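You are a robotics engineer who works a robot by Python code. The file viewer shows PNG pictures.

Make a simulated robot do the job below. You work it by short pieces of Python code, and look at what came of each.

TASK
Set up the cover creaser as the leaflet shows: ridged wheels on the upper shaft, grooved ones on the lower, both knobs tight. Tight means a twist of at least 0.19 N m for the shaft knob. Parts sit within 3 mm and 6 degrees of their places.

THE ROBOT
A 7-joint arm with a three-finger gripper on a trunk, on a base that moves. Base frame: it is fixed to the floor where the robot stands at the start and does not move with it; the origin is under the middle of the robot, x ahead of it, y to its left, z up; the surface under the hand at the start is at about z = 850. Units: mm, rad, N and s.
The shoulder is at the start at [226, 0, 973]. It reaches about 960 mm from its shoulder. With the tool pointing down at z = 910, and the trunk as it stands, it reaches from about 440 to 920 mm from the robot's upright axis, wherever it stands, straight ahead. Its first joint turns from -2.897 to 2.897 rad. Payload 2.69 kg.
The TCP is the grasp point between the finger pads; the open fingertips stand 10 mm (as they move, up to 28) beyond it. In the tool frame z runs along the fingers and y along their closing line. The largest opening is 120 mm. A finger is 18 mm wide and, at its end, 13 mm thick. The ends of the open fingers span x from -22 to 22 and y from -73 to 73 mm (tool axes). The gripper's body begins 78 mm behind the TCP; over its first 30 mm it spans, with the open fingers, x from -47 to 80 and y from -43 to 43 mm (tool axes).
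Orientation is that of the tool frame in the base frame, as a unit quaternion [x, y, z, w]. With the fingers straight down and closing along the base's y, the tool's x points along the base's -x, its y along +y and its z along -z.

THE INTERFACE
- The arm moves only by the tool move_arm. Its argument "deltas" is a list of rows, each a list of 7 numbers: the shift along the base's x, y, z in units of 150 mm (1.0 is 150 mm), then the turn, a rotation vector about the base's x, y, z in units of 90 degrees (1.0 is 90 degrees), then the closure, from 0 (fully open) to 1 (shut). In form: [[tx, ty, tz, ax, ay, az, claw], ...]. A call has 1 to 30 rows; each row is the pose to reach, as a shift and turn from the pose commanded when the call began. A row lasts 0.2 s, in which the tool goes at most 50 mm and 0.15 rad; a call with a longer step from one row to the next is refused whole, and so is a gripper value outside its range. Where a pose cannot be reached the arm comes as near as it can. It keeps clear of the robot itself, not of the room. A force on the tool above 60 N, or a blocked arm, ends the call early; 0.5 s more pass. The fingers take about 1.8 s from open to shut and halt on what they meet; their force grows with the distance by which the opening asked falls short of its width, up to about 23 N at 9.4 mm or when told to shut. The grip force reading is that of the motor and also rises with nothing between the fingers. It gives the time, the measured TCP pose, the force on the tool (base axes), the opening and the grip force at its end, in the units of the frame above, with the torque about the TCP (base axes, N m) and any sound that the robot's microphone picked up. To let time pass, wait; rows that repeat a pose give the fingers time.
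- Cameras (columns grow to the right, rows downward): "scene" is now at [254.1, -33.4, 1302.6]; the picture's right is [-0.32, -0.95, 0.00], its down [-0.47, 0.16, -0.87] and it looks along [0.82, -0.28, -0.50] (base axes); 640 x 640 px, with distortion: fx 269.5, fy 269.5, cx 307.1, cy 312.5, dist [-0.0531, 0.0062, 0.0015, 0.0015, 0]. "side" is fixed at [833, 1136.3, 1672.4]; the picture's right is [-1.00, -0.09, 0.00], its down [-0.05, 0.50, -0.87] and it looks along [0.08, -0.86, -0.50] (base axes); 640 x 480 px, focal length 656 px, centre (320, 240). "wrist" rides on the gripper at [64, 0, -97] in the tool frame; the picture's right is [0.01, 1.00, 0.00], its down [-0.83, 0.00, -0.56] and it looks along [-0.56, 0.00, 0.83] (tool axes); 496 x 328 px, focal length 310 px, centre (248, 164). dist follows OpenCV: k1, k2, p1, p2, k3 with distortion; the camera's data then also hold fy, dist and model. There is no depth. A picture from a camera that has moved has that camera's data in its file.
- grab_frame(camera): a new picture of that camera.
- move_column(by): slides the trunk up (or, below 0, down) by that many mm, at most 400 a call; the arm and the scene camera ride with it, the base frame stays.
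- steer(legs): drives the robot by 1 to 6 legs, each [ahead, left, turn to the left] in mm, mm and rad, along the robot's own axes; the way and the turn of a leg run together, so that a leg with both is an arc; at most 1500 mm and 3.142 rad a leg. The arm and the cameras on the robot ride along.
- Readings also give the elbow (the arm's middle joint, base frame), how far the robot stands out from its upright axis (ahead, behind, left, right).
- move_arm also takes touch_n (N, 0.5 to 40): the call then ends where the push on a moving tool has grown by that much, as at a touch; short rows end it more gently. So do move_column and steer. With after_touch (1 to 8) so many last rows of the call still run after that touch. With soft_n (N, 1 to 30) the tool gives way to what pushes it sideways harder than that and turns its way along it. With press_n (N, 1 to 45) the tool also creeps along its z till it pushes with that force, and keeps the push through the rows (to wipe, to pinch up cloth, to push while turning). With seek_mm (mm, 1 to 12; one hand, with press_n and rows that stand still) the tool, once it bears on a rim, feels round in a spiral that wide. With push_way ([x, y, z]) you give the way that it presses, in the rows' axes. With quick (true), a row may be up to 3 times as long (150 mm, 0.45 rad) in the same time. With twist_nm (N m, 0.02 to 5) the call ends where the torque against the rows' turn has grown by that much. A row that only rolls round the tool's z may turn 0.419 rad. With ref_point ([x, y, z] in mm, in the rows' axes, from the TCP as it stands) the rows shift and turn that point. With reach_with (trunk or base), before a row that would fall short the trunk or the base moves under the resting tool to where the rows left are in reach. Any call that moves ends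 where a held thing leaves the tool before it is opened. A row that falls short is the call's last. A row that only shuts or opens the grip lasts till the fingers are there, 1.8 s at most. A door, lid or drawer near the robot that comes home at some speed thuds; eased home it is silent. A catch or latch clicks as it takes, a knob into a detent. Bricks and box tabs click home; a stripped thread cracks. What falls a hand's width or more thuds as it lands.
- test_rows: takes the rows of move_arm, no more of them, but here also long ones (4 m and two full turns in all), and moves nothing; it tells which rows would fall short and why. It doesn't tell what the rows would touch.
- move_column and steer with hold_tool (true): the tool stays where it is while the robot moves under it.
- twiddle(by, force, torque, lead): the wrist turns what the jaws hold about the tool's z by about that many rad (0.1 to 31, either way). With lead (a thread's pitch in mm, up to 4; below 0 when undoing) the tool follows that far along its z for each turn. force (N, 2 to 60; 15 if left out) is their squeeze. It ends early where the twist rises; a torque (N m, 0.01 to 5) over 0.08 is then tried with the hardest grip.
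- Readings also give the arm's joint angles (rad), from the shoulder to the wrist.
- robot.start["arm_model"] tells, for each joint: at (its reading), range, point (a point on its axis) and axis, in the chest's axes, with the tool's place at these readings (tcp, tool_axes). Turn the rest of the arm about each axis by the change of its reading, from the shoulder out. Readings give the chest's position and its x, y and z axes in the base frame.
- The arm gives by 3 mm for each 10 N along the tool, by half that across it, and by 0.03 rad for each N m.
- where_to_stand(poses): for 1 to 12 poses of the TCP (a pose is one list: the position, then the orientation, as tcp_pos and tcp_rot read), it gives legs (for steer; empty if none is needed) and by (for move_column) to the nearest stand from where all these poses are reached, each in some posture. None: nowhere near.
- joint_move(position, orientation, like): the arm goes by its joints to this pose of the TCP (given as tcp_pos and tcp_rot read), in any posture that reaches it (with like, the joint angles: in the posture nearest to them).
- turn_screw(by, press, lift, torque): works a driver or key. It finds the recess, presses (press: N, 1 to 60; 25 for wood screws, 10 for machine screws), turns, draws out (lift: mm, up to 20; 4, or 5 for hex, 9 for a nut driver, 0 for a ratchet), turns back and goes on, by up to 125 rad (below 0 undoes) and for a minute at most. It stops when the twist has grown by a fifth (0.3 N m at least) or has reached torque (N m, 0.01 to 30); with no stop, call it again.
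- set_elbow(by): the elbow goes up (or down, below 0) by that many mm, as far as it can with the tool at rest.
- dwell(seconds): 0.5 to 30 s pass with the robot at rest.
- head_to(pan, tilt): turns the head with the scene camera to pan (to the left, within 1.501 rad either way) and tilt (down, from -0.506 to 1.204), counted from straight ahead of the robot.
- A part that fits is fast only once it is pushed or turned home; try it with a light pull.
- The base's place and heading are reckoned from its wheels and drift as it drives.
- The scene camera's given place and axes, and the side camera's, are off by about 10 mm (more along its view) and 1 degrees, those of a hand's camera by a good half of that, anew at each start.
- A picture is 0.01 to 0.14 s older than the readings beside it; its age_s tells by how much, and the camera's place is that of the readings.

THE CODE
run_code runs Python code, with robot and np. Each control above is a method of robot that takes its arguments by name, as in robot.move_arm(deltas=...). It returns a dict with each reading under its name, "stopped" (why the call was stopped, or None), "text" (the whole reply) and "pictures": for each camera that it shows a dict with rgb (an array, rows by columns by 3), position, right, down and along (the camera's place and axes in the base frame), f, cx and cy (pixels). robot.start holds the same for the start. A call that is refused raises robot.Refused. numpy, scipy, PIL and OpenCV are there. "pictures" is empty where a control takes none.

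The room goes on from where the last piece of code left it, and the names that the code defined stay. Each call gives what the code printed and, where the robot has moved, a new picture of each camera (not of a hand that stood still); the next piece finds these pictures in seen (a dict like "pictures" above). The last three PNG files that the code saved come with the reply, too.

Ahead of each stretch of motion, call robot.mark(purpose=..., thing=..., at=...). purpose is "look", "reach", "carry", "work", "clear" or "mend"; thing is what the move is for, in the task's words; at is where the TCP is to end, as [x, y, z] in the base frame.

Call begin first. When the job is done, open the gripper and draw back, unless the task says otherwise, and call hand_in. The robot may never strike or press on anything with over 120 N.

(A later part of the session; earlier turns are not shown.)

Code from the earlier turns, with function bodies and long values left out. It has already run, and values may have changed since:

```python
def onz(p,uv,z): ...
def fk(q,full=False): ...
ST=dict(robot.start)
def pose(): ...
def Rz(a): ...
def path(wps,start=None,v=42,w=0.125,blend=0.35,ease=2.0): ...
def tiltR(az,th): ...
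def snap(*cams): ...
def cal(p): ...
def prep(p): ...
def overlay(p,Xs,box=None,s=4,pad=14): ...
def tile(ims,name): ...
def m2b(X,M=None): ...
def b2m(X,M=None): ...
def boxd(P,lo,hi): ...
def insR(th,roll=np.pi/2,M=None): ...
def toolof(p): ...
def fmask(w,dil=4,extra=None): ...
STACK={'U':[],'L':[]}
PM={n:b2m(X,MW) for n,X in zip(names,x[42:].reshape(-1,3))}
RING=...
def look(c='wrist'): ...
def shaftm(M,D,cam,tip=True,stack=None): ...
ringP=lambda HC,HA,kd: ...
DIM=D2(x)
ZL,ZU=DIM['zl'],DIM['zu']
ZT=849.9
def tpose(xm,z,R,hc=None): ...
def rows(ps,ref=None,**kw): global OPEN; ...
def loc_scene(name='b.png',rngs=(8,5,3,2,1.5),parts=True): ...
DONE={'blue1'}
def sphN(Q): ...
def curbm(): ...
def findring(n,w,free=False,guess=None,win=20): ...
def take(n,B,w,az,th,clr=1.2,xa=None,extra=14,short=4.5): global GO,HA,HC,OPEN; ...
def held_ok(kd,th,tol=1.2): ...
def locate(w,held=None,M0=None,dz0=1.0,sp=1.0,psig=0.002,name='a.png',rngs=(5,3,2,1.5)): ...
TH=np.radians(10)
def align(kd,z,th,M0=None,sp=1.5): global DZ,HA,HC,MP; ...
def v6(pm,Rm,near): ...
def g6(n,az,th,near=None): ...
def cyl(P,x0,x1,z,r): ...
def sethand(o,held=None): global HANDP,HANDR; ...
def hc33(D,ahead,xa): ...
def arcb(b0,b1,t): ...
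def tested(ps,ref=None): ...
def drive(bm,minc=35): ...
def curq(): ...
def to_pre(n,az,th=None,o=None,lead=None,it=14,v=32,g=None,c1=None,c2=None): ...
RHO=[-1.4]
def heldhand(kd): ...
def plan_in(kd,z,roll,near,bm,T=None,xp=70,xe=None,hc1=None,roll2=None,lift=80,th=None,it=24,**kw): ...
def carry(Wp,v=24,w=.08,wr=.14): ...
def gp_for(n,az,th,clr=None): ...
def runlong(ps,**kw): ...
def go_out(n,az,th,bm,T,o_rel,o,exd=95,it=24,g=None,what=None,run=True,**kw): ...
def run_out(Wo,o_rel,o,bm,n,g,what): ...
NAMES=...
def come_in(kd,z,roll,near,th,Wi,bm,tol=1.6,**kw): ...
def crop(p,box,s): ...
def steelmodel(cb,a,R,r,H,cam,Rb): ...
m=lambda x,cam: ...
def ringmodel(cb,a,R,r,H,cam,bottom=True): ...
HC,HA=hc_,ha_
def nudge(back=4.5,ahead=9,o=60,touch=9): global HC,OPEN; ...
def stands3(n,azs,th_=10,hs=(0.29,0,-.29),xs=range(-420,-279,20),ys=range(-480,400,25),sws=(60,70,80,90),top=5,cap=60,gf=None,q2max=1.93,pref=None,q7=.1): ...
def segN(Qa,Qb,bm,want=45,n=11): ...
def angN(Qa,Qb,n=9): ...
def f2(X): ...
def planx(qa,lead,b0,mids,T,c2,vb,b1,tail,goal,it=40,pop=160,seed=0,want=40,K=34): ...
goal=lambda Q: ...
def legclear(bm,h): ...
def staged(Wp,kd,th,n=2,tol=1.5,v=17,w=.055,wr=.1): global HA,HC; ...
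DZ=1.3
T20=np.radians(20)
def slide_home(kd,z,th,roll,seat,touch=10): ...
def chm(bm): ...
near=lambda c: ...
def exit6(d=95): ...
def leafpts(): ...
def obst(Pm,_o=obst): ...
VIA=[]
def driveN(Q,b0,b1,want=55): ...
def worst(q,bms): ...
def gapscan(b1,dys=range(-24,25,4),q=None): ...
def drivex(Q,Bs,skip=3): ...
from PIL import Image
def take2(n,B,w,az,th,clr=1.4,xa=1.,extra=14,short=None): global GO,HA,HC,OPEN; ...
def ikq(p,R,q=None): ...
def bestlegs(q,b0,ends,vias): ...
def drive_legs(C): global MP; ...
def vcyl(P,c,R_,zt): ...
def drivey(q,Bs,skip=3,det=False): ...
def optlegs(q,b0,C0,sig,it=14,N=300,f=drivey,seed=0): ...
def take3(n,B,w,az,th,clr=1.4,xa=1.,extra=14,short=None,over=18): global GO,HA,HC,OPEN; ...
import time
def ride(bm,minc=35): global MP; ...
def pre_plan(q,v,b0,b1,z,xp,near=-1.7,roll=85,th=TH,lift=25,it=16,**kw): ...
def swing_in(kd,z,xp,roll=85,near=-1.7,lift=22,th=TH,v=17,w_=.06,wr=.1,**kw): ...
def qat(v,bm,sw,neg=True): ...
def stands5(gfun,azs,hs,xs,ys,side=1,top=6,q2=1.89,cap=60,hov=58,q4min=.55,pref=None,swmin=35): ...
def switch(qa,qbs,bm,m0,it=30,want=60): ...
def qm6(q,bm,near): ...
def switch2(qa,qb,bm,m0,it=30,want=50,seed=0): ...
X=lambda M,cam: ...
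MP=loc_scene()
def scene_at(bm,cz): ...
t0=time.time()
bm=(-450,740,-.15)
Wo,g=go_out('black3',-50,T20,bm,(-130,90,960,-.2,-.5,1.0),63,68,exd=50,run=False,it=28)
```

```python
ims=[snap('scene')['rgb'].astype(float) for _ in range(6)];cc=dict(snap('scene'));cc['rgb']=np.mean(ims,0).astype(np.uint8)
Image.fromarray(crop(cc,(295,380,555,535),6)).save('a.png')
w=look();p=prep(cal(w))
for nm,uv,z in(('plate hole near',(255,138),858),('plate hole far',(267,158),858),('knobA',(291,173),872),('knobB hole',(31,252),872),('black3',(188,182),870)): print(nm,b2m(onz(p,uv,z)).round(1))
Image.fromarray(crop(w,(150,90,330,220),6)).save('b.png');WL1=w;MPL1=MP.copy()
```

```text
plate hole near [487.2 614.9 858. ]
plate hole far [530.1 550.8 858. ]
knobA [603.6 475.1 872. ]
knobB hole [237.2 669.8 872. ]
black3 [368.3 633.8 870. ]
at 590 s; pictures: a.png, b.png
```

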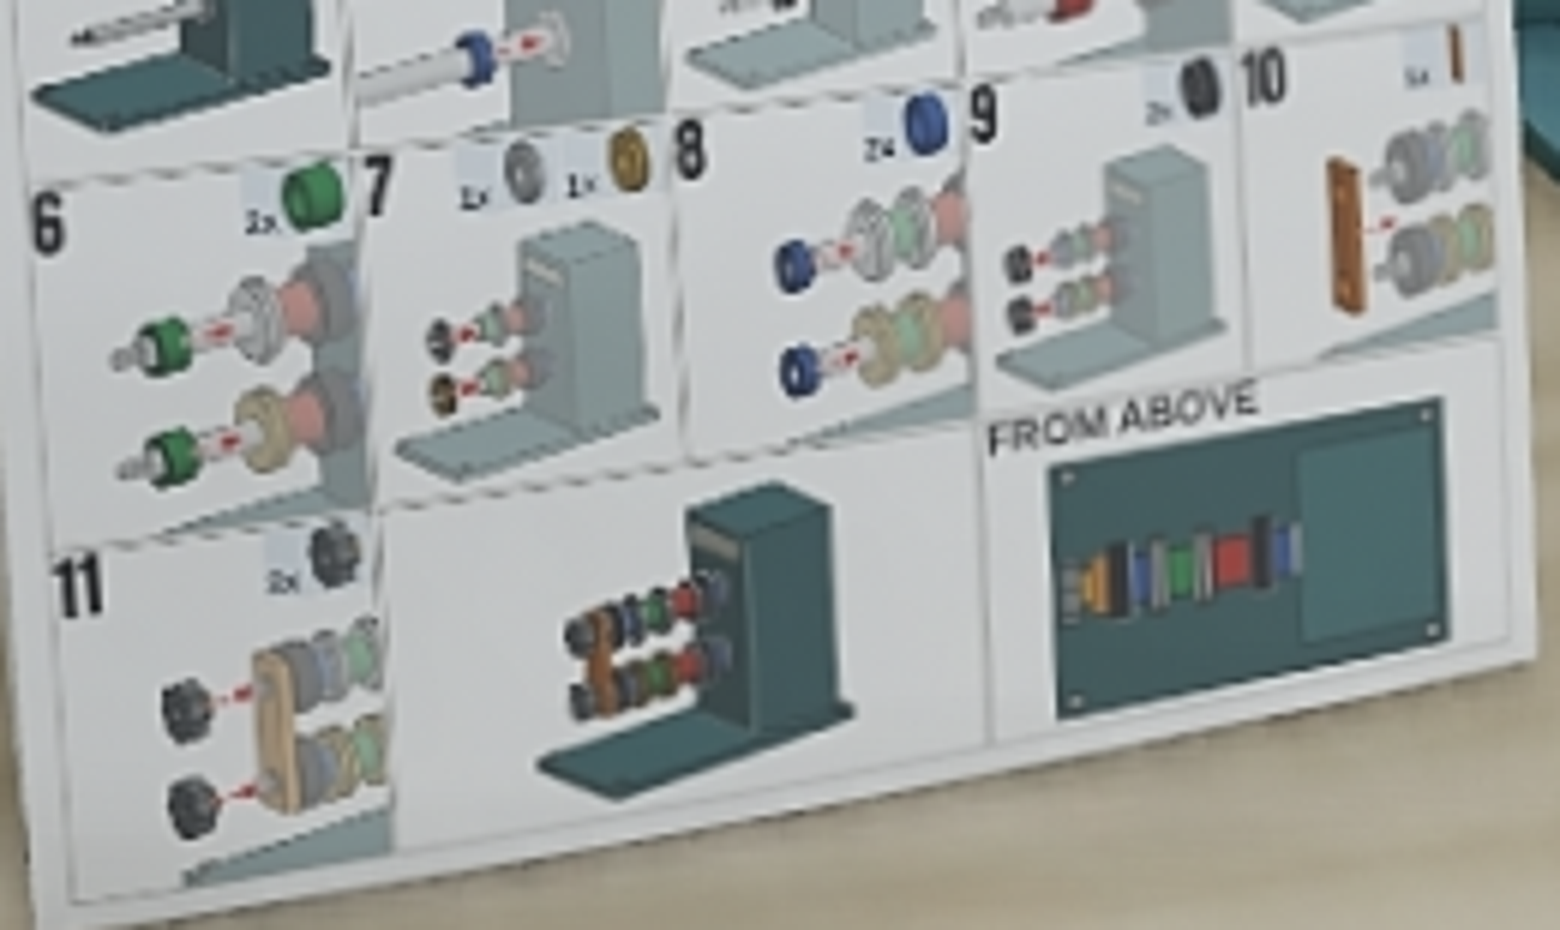

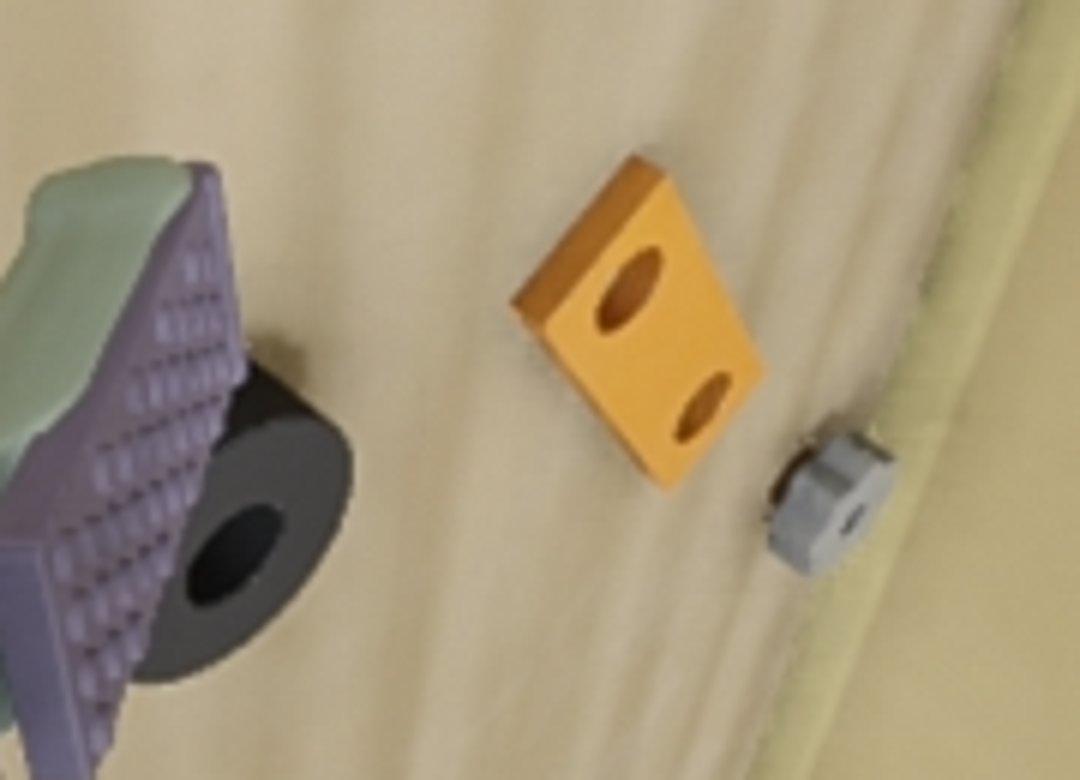

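```python
PM['black3']=np.array([368.,632.,868.])
w=to_pre('black3',-50,T20,68);B,im=findring('black3',w);tile([im],'c.png');print(b2m(B),worst(curq(),[curbm()]));WL2=w
```

```text
plan cost 0.98
   {'arm': 82.66, 'hand': 57.45, 'short': 0.0, 'mg': 0.18, 'self': 32.82, 'len': 144.08, 'step': 0.04}
   {'arm': 106.12, 'hand': 2.95, 'short': 0.0, 'mg': 0.21, 'self': 46.16, 'len': 58.0, 'step': 0.04}
   q [-0.95  1.81  1.37  1.52 -1.85 -1.43  0.12] [-0.91  1.75  1.45  1.52 -1.78 -1.35  0.11]
   ctrl [[327, 738, 963, -0.3, -0.6, 1.3], [339, 694, 951, -0.3, -0.4, 1.1], [352, 651, 939, -0.3, -0.2, 0.9]]
stop: None | t 592.0 tcp [1057.4, 192.2, 939.0] F [-0.4, -1.2, 0.1] T [-0.01, 0.01, 0.0] w 67.4 ff 0.0
   q [-0.956, 1.81, 1.363, 1.524, -1.841, -1.435, 0.117] elbow [774.3, 519.3, 1079.5] base [266.7, 403.7, -0.301] chest z 983.3
    ["joints allow a turn about the tool's z of: [2.793, -3.316]"]
  fit n 76 med|r| 0.07 inl 1.00
black3 at [1067.81  167.75   27.     10.16   18.06  849.93] shift [-1.83 -3.04]
[366.7  628.7  849.93] {'table': (60, 45, -463)}
at 592 s; pictures: scene, wrist, side, c.png
```

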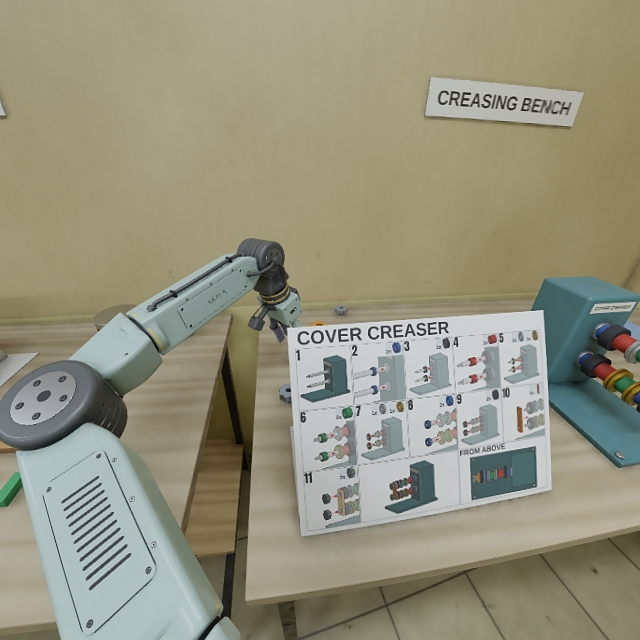

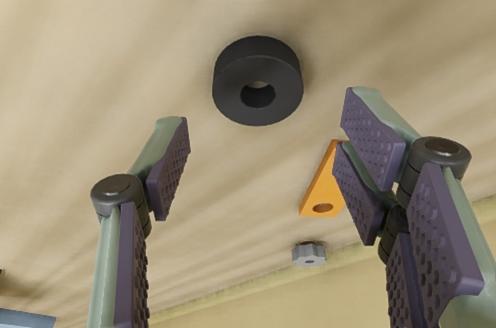

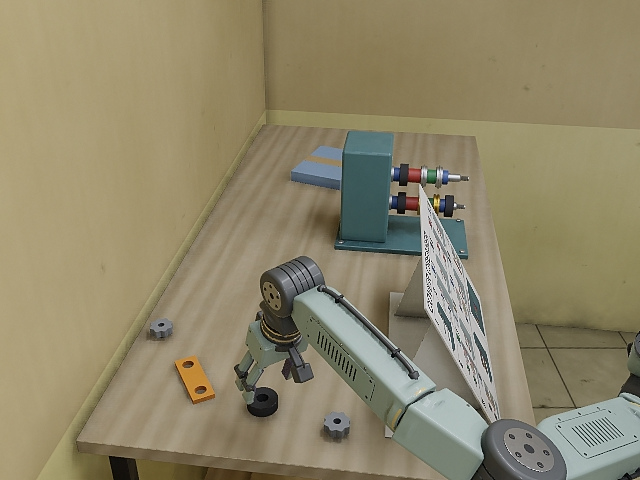

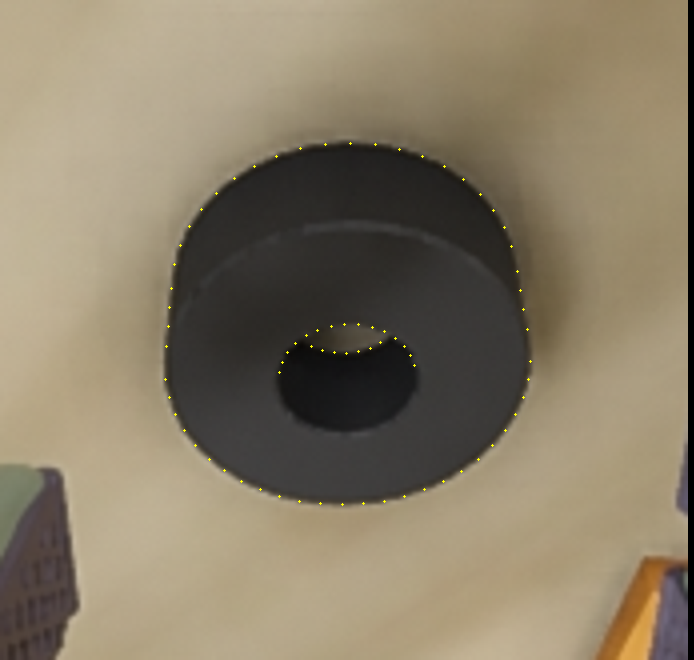

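```python
w,im=take('black3',B,w,np.radians(-50)+MP[2],T20,1.3,4.2,14,short=None);tile([im],'c.png');print(HC)
heldhand('black');p0,R0=toolof(w);b0=curbm()
c=prep(cal(look('scene')))
for nm,uv,z in(('table FL',(246.5,599.5),850),('table BL',(259,311),850),('leaf FL',(301,535.5),851),('leaf FR',(551.5,490),851),('leaf TL',(287.5,327),1114),('leaf TR',(543,311),1114),('nb FR',(167,611),850)): print(nm,b2m(onz(c,uv,z)).round())
R1=tiltR(np.radians(-72)+MP[2],np.radians(22));tgt=m2b([345,730,p0[2]+32]);ps=path([(p0+[0,0,26],R0,0),(tgt,R1,0)],start=(p0,R0,0),v=13,w=.05,ease=2);q=curq()
for p,R,o in ps: q,e=ikq(p,R,q)
print(len(ps),q.round(2),worst(q,[b0]));tested(ps,(p0,R0))
def drivey(q,Bs,skip=3,det=False):
    P,r,_=sphN(q[None]);cz=ST['chest position'][2];best={}
    for j in range(Bs.shape[1]-1):
        a,b=Bs[:,j],Bs[:,j+1];th=b[:,2]-a[:,2]+1e-6;c=(b[:,0]-a[:,0])+1j*(b[:,1]-a[:,1])
        for t in np.linspace(0,1,max(3,int(np.abs(c).max()/20))):
            z=c*(np.exp(1j*th*t)-1)/(np.exp(1j*th)-1)+a[:,0]+1j*a[:,1];e=np.exp(1j*(a[:,2]+th*t));u=(P[...,0]+121.7+1j*(P[...,1]-1))*e[:,None]+z[:,None]
            X=np.stack([u.real,u.imag,np.broadcast_to(P[...,2]+cz,u.shape)],-1).reshape(-1,3);o=obst(X);o.pop('table')
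            o['leafbase']=boxd(X,[-35,250,840],[160,677,853])
            for n,R_,zt in(('black3',27,870),('knobA',24,877),('knobB',24,877),('plate',58,858)):
                if n not in DONE: o[n]=vcyl(X,PM[n],R_,zt)
            for k,zz in(('U',ZU),('L',ZL)): o['stack'+k]=np.minimum(cyl(X,-8,180,zz,10),cyl(X,20,180,zz,28))
            for k,d in o.items():
                d=(d.reshape(u.shape)-r)[:,skip:].min(1);best[k]=np.minimum(best.get(k,1e9),d)
    return best if det else np.min(list(best.values()),0)
def hand_at(q,b): cp,cR=chm(b);return (cp+cR@fk(q)[0]).round()
C=np.array([b0,b0+[-60,25,0],(-880,b0[1]+15,b0[2]),(-885,230,b0[2])]);print([hand_at(q,b) for b in C],{k:int(v[0]) for k,v in drivey(q,C[None],det=True).items() if v[0]<80})
v=v6(b2m(tgt),Rz(-MP[2])@R1,RHO[0]);Wi,qi=pre_plan(q,v,b0,C[-1],ZU,52,near=1.7,roll=-85,lift=0,th=T20)
```

```text
stop: None | t 594.6 tcp [1068.1, 172.7, 883.4] F [1.4, 0.0, 2.0] T [0.04, -0.03, -0.01] w 52.9 ff 23.0
   q [-0.913, 1.742, 1.445, 1.529, -1.772, -1.356, 0.099] elbow [791.5, 507.4, 1051.4] base [263.7, 401.9, -0.302] chest z 984.9
    ["joints allow a turn about the tool's z of: [2.793, -3.316]"]
  fit n 54 med|r| 0.19 inl 0.94
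in hand [ 6.812 -0.111 32.904] d [ 0.085 -0.111 -1.138] tilt [-0.065 -0.341]
[ 6.812 -0.111 32.904]
table FL [-95. 747. 850.]
table BL [652. 753. 850.]
leaf FL [-33. 672. 851.]
leaf FR [-29. 247. 851.]
leaf TL [ 119.  673. 1114.]
leaf TR [ 120.  254. 1114.]
nb FR [-96. 844. 850.]
12 [-1.05  1.69  1.32  1.42 -1.91 -1.54  0.7 ] {'table': (21, 49, -465)}
[array([342., 728., 916.]), array([282., 753., 916.]), array([-73., 743., 916.]), array([-78., 232., 916.])] {'leaflet': 19, 'leafbase': 30, 'knobB': 31}
plan cost 1.72
   {'arm': 156.27, 'hand': 23.53, 'short': 0.0, 'mg': 0.27, 'self': 41.99, 'len': 251.2, 'step': 0.12}
   {'arm': 151.05, 'hand': -38.64, 'short': 0.0, 'mg': 0.39, 'self': 65.07, 'len': 102.0, 'step': 0.09}
   q [-0.94  1.61  1.47  2.23 -0.16 -1.08  0.17] [-0.84  1.61  1.49  1.89 -0.16 -0.85  0.2 ]
   ctrl [[-75, 151, 950, -0.4, -0.5, 1.5], [-76, 75, 985, -0.4, -1.0, 1.7], [-83, 5, 1020, -0.5, -1.4, 2.0]]
at 595 s; pictures: scene, wrist, side, c.png
```

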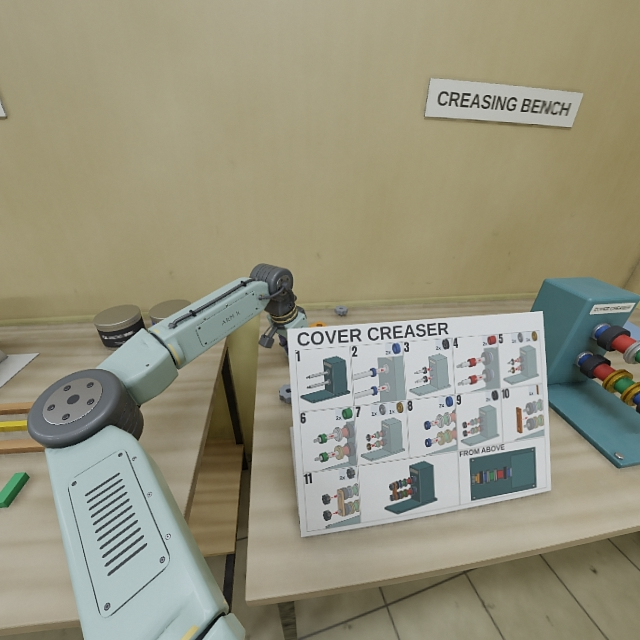

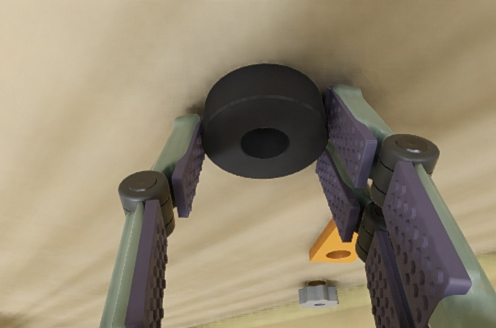

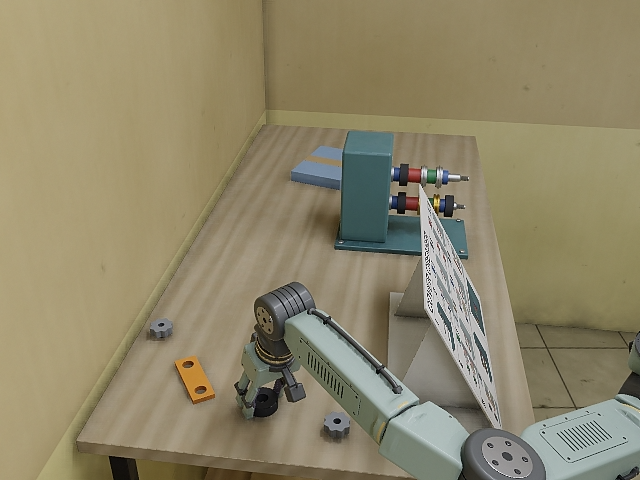

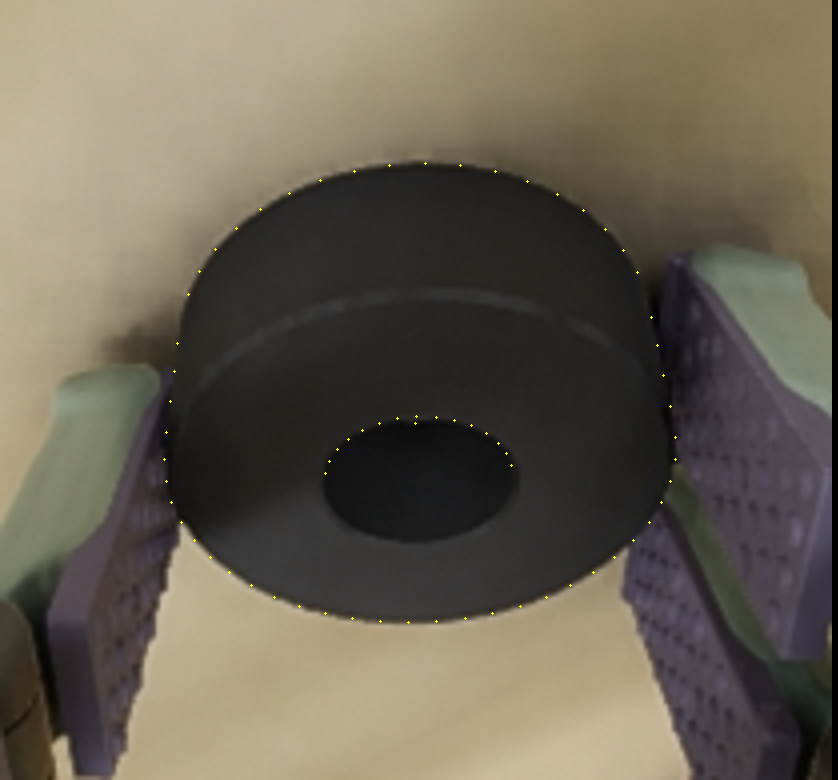

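```python
tgt=m2b([345,712,p0[2]+34]);ps=path([(p0+[0,0,28],R0,0),(tgt,R1,0)],start=(p0,R0,0),v=12,w=.045,ease=2);tested(ps,(p0,R0))
robot.mark(purpose='carry',thing='black roller to the upper shaft',at=[float(v) for v in tpose(-50,ZU,insR(T20,np.radians(-85)))])
r=rows(ps,(p0,R0));assert not r['stopped'];RHO[0]=v[5];time.sleep(1.0);ok,im=held_ok('black',T20,1.6);tile([im],'c.png');assert ok
b0=curbm();h=b0[2]
C=optlegs(curq(),b0,[(-560,790,h),(-890,770,h),(-900,215,h)],[(30,12,0),(12,15,0),(6,0,0)],it=10,N=160);dd=drivey(curq(),C[None],det=True);print(C.round().tolist(),[hand_at(curq(),b) for b in C],{k:int(v[0]) for k,v in dd.items() if v[0]<80})
```

```text
stop: None | t 598.3 tcp [1057.8, 254.4, 917.6] F [0.2, 0.1, -0.5] T [-0.03, 0.0, -0.01] w 52.9 ff 22.7
   q [-1.035, 1.695, 1.321, 1.442, -1.906, -1.538, 0.654] elbow [766.7, 546.7, 1038.4] base [263.6, 402.0, -0.302] chest z 986.5
    ["joints allow a turn about the tool's z of: [2.269, -3.84]"]
  fit n 55 med|r| 0.23 inl 0.96
in hand [ 6.83  -0.077 32.787] d [ 0.018  0.034 -0.118] tilt [-0.261 -0.125]
held: edge points 54
[[-465.0, 726.0, -0.0], [-655.0, 782.0, -0.0], [-906.0, 758.0, -0.0], [-914.0, 215.0, -0.0]] [array([339., 712., 918.]), array([149., 768., 918.]), array([-102.,  745.,  918.]), array([-109.,  202.,  918.])] {'leaflet': 44, 'leafbase': 47, 'knobB': 22}
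at 598 s; pictures: scene, wrist, side, c.png
```

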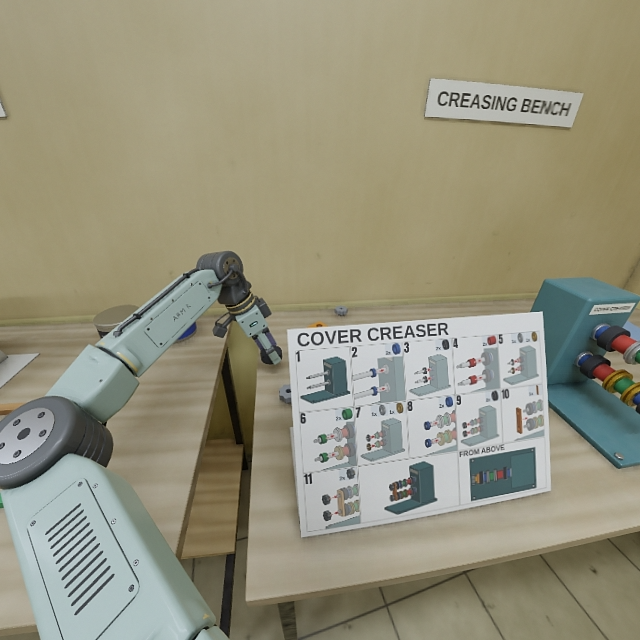

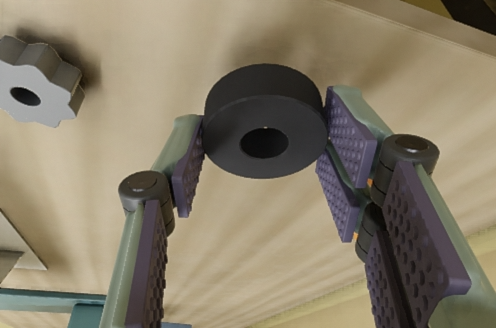

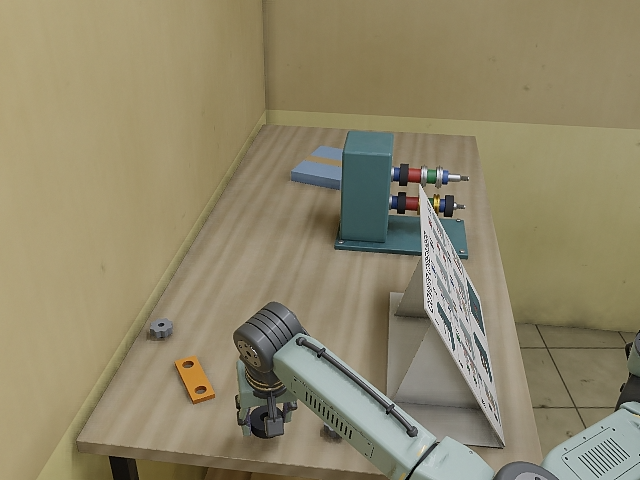

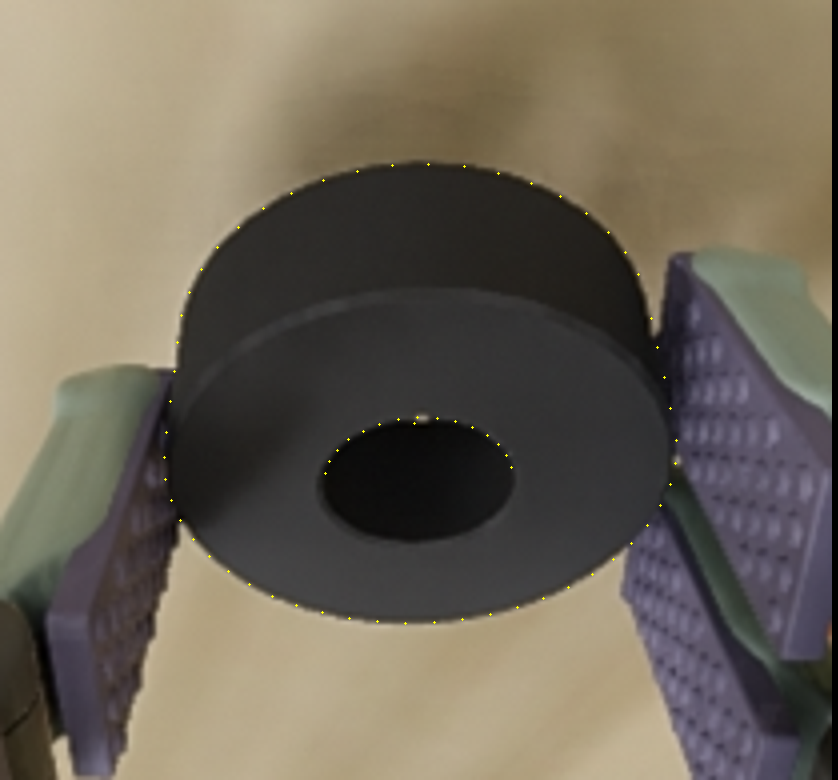

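```python
C=np.array([b0,(-640,778,h),(-900,760,h),(-902,205,h)]);dd=drivey(curq(),C[None],det=True);print({k:int(v[0]) for k,v in dd.items() if v[0]<80})
r=drive_legs(C);ok,im=held_ok('black',T20,1.6);tile([im],'c.png');MP=loc_scene(rngs=(12,8,5,3,2,1.5));print(ok,curbm(),b2m(pose()[0]))
assert ok
Wi,ps=swing_in('black',ZU,52,roll=-85,near=1.7,lift=0,th=T20,v=22,w_=.08,wr=.13)
```

```text
{'leaflet': 39, 'leafbase': 43, 'knobB': 22}
legs [[-180.148, 28.466, 0.0], [-255.236, -52.712, 0.0], [72.461, -550.253, 0.0]]
stop: None | t 605.4 tcp [542.1, -190.7, 917.4] F [0.2, -0.6, 0.2] T [0.0, -0.02, -0.02] w 52.9 ff 22.1
   q [-1.037, 1.693, 1.319, 1.443, -1.904, -1.536, 0.658] elbow [252.5, 109.0, 1037.3] base [-251.7, -32.8, -0.323] chest z 985.3
  fit n 54 med|r| 0.21 inl 0.94
in hand [ 6.921 -0.179 32.724] d [ 0.11  -0.068 -0.181] tilt [ 0.039 -0.121]
held: edge points 53
  fit n 80 med|r| 0.15 inl 1.00
scene: machine [ 598.82  -394.268   -0.183] change [-2.621 -3.235 -0.016]
True [-902.101  200.64    -0.14 ] [-92.821 189.846 917.4  ]
plan cost 1.57
   {'arm': 170.33, 'hand': 25.24, 'short': 0.0, 'mg': 0.3, 'self': 44.73, 'len': 209.63, 'step': 0.11}
   {'arm': 151.5, 'hand': -38.64, 'short': 0.0, 'mg': 0.45, 'self': 68.89, 'len': 102.0, 'step': 0.09}
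   q [-1.01  1.54  1.43  2.2  -0.18 -0.99  0.26] [-0.89  1.55  1.45  1.85 -0.19 -0.77  0.29]
   ctrl [[-86, 121, 951, -0.4, -0.5, 1.5], [-81, 60, 985, -0.4, -1.0, 1.7], [-83, 5, 1020, -0.5, -1.4, 2.0]]
rows 20
   [-90. 182. 886.] [ 0.38 -0.01  0.93]
   [-76. 139. 909.] [ 0.41 -0.32  0.85]
   [-63.  93. 939.] [ 0.36 -0.63  0.69]
   [-54.  53. 971.] [ 0.22 -0.87  0.44]
   [ -50.   15. 1005.] [ 0.02 -0.99  0.16]
at 605 s; pictures: scene, wrist, side, c.png, b.png
```

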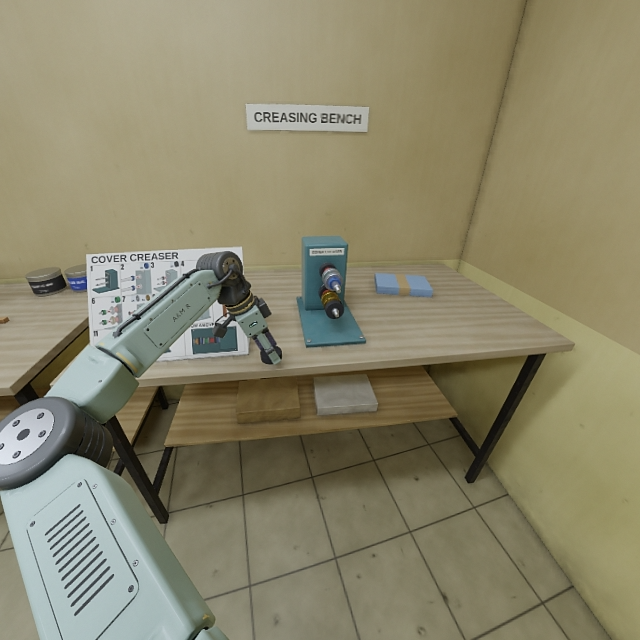

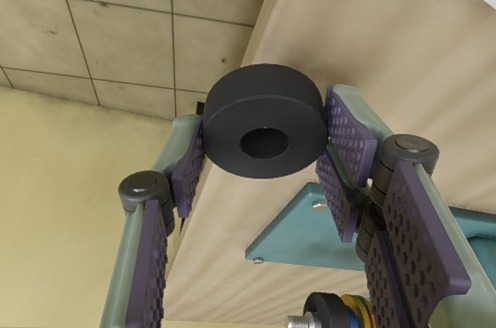

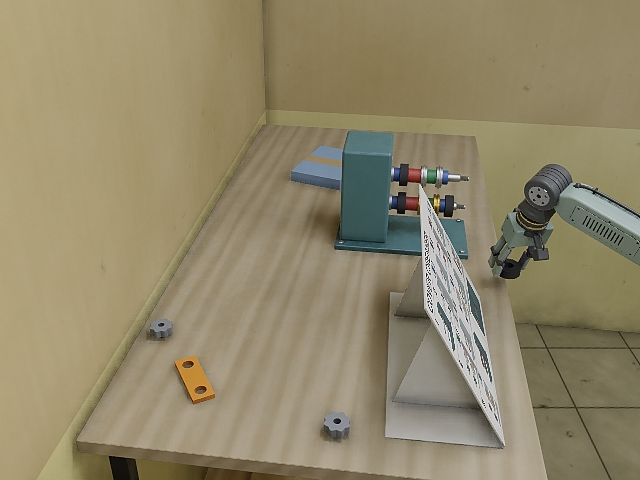

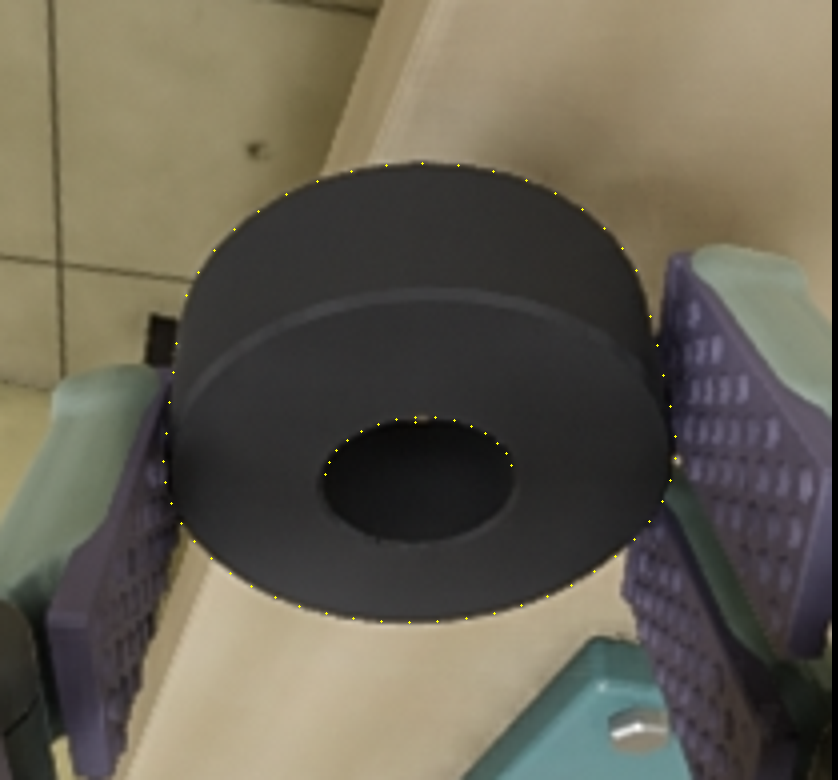

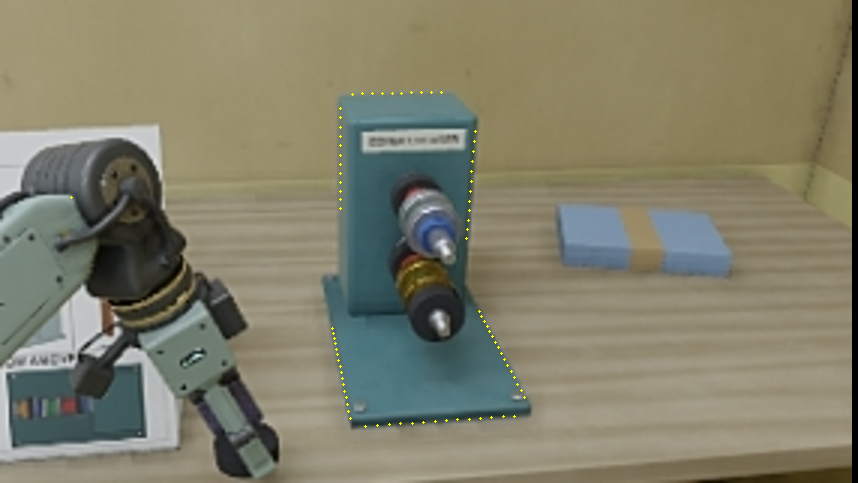

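```python
tested(ps);r=rows(ps);RHO[0]=Wi[0][-1][5];assert not r['stopped']
w=align('black',ZU,T20,sp=3)
```

```text
stop: None | t 609.9 tcp [518.5, -374.9, 1019.7] F [0.9, 0.2, -1.3] T [-0.01, 0.0, -0.01] w 52.9 ff 22.7
   q [-1.004, 1.546, 1.436, 2.211, -0.182, -1.005, 0.25] elbow [267.0, 100.0, 983.6] base [-251.6, -32.5, -0.323] chest z 986.2
    ["joints allow a turn about the tool's z of: [3.491, -6.283]"]
  fit n 55 med|r| 0.17 inl 0.91
in hand [ 6.729 -0.072 33.337] d [-0.083  0.039  0.432] tilt [ 0.038 -0.45 ]
  fit n 61 med|r| 0.30 inl 0.66
machine [ 596.191 -398.025   -0.183    0.274] change [-2.629 -3.757  0.   ]
ring face [-47.443   1.675  -1.058]
at 610 s; pictures: scene, wrist, side, a.png, b.png
```

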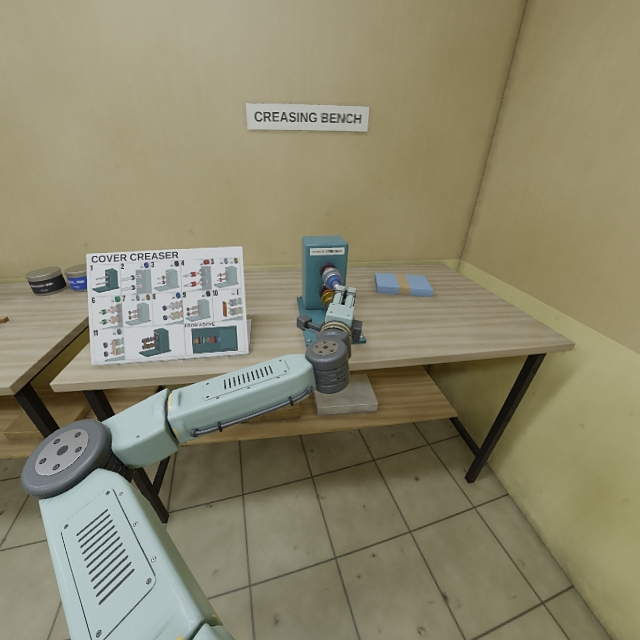

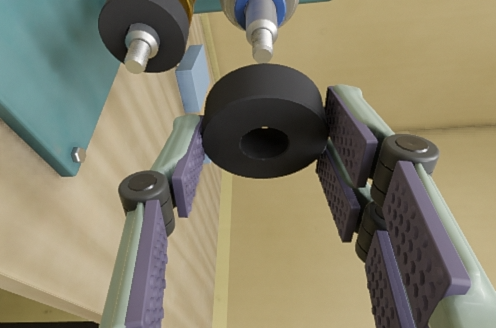

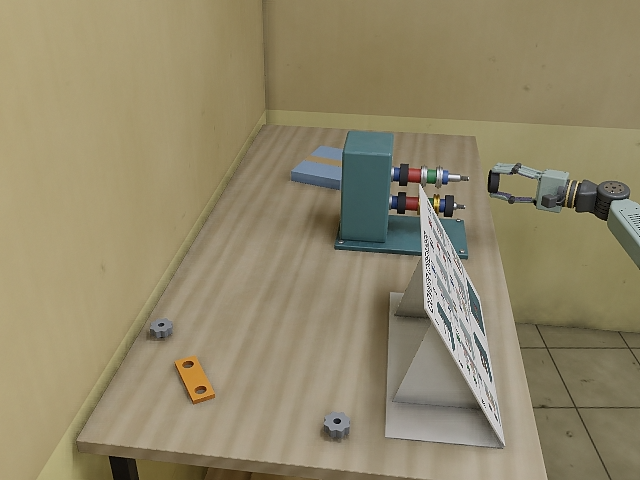

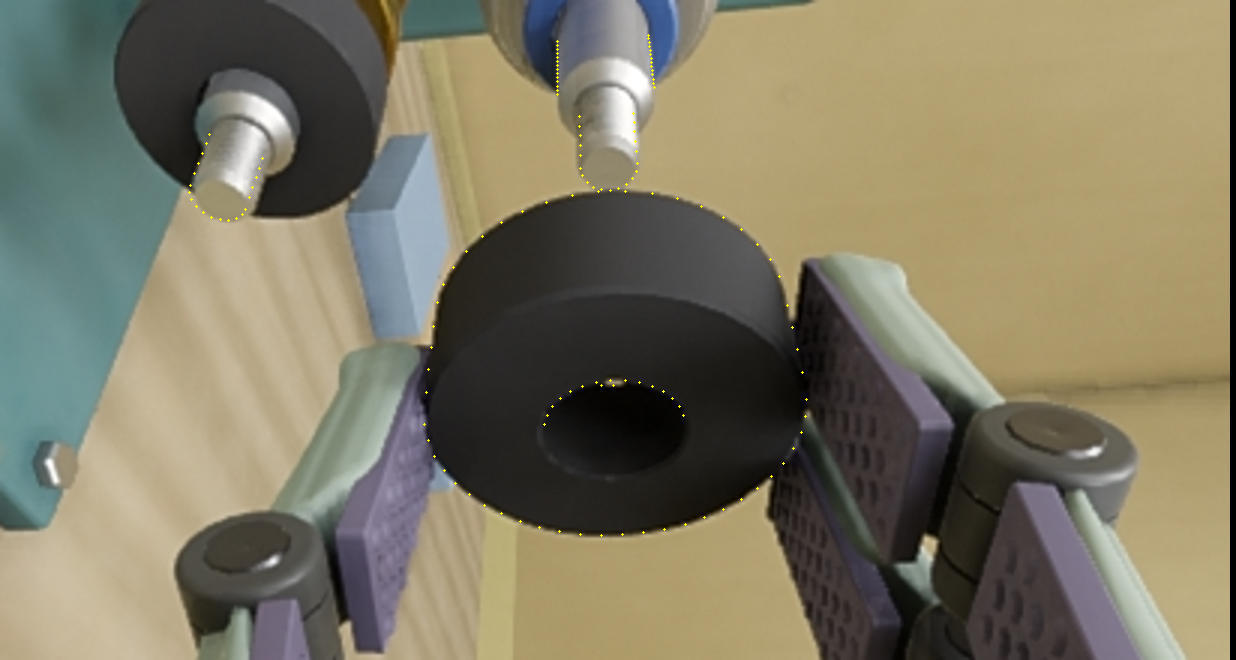

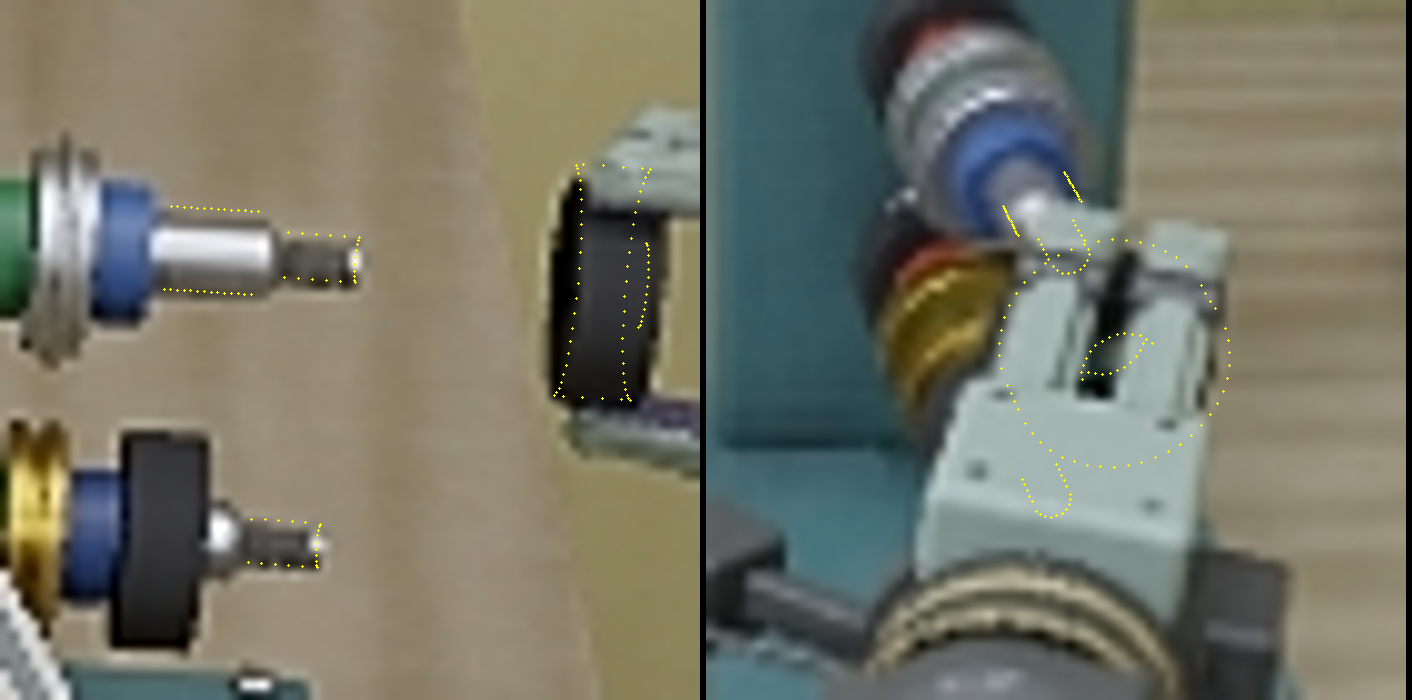

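```python
for sp in(3,8):
    M,dz=locate(w,'black',MP,dz0=DZ,sp=sp,rngs=(3,2,1.5,1.2));tp,tR=toolof(w);print('ring face',b2m(tp+tR@HC,M)-[0,0,ZU+dz])
p=prep(cal(w));k=fmask(w['width'],4,ringP(HC,HA,'black'));X,T,v=shaftm(M,DIM,p['position'],stack=STACK)
tile([overlay(p,[(X+[0,0,dz])[v]],box=(105,0,305,90),s=8)],'a.png')
```

```text
fit n 61 med|r| 0.30 inl 0.79
machine [ 596.312 -398.407   -0.183    0.253] change [ 0.121 -0.382  0.   ]
ring face [-47.631   2.031  -1.037]
  fit n 61 med|r| 0.31 inl 0.79
machine [ 596.342 -398.449   -0.183    0.251] change [ 0.151 -0.423  0.   ]
ring face [-47.668   2.066  -1.035]
at 610 s; pictures: a.png
```

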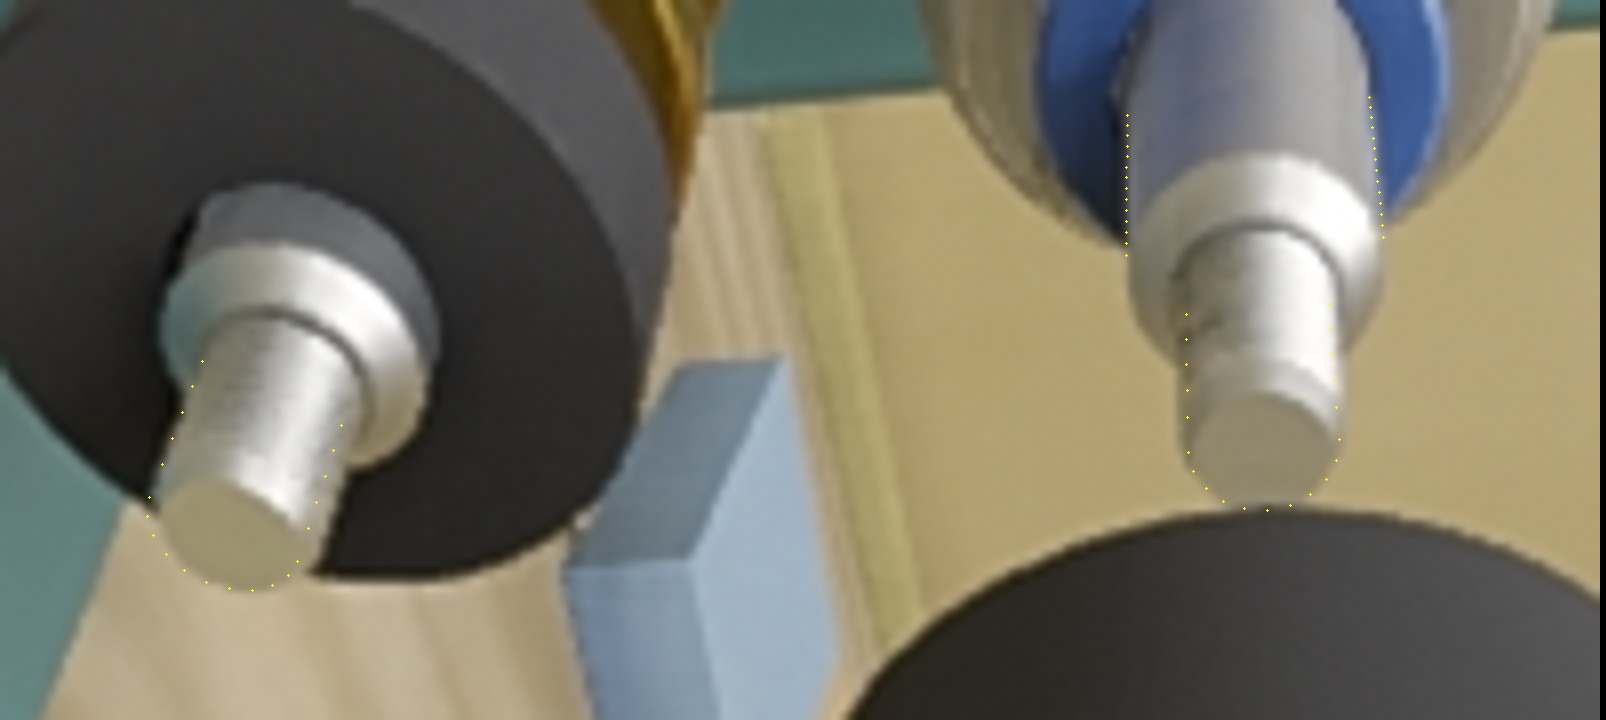

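```python
tp,tR=toolof(w);cam=p['position'];d_=m2b([0,0,ZU],M)-cam;d_/=np.linalg.norm(d_);print(d_)
MP=M+np.r_[1.4*d_[:2],0];DZ=dz;print('ring face',b2m(tp+tR@HC)-[0,0,ZU+DZ])
r,xm=slide_home('black',ZU,T20-np.radians(.4),-85,47.5)
```

```text
[ 0.707 -0.707 -0.009]
ring face [-48.821   2.86   -1.035]
stop: stopped in row 19: the force on the tool changed by as much as was asked; the commanded pose now lies on the row's line, as far along as the tool got | t 616.1 tcp [612.7, -396.1, 1020.6] F [-1.3, -0.4, -2.0] T [0.02, 0.05, -0.02] w 52.9 ff 22.4
   q [-0.878, 1.539, 1.447, 1.888, -0.169, -0.813, 0.286] elbow [287.0, 61.4, 982.1] base [-251.6, -32.5, -0.323] chest z 987.9
    ["joints allow a turn about the tool's z of: [3.491, -6.283]", "stopped in row 19: the force on the tool changed by as much as was asked; the commanded pose now lies on the row's line, as far along as the tool got"]
ring face at 48.2
at 616 s; pictures: scene, wrist, side, b.png
```

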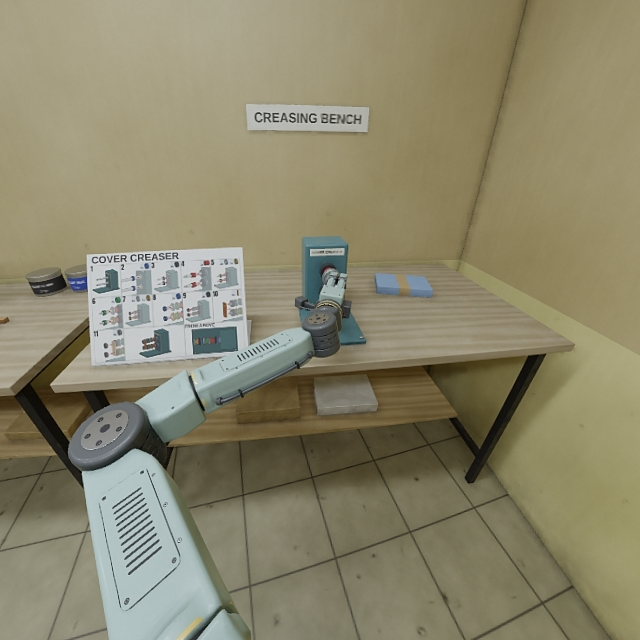

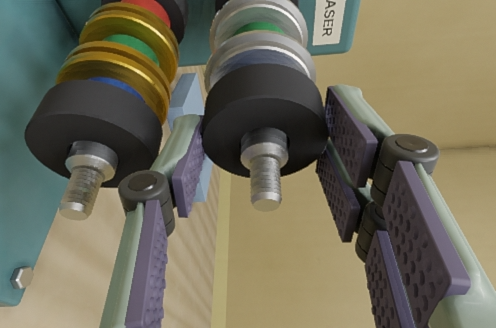

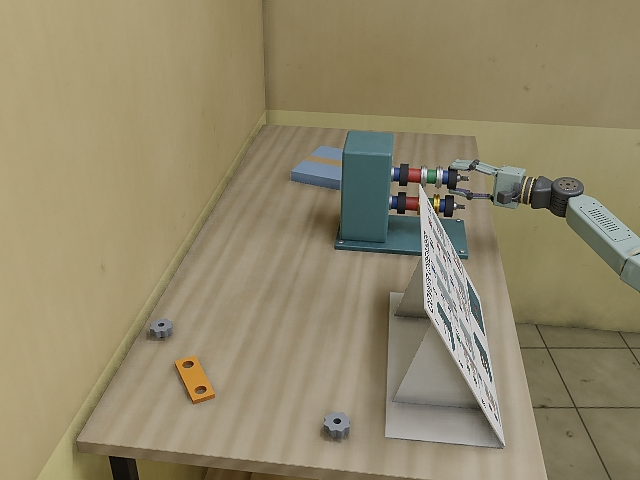

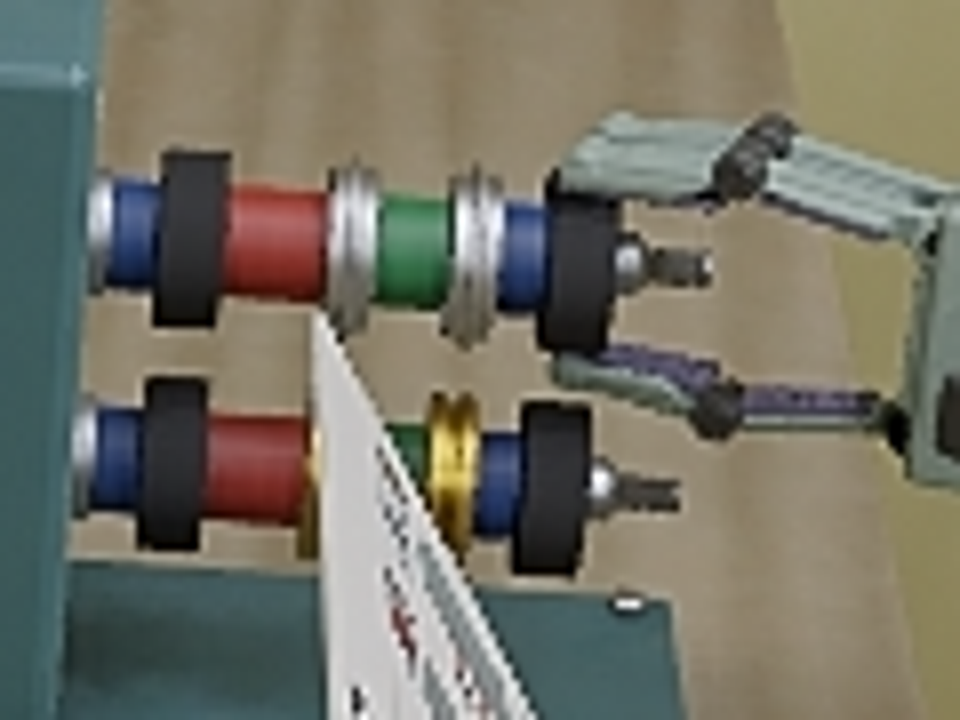

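```python
STACK['U'].append((20,27))
print(DIM,NAMES,ZT)
```

```text
{'bx0': np.float64(-14.125272110722289), 'bx1': 302, 'by': np.float64(87.51954719435412), 'bz': np.float64(863.0834202884162), 'hx0': np.float64(179.29213239424843), 'hx1': np.float64(293.4502181381962), 'hy': np.float64(66.08375202960205), 'hz': np.float64(1095.378909209943), 'ls': np.float64(20.00377081757294), 'rt': np.float64(5.285644833666481), 'rs': np.float64(9.743070233363678), 'xc': np.float64(175.89984017509389), 'rc': np.float64(19.714181906800917), 'zl': np.float64(944.2920573398752), 'zu': np.float64(1019.4101643657165)} {'blue': 'blue spacer', 'black': 'black roller', 'red': 'red spacer', 'green': 'green spacer', 'steel': 'ridged wheel', 'brass': 'grooved wheel'} 849.9
at 616 s; pictures: none, as the robot has not moved
```

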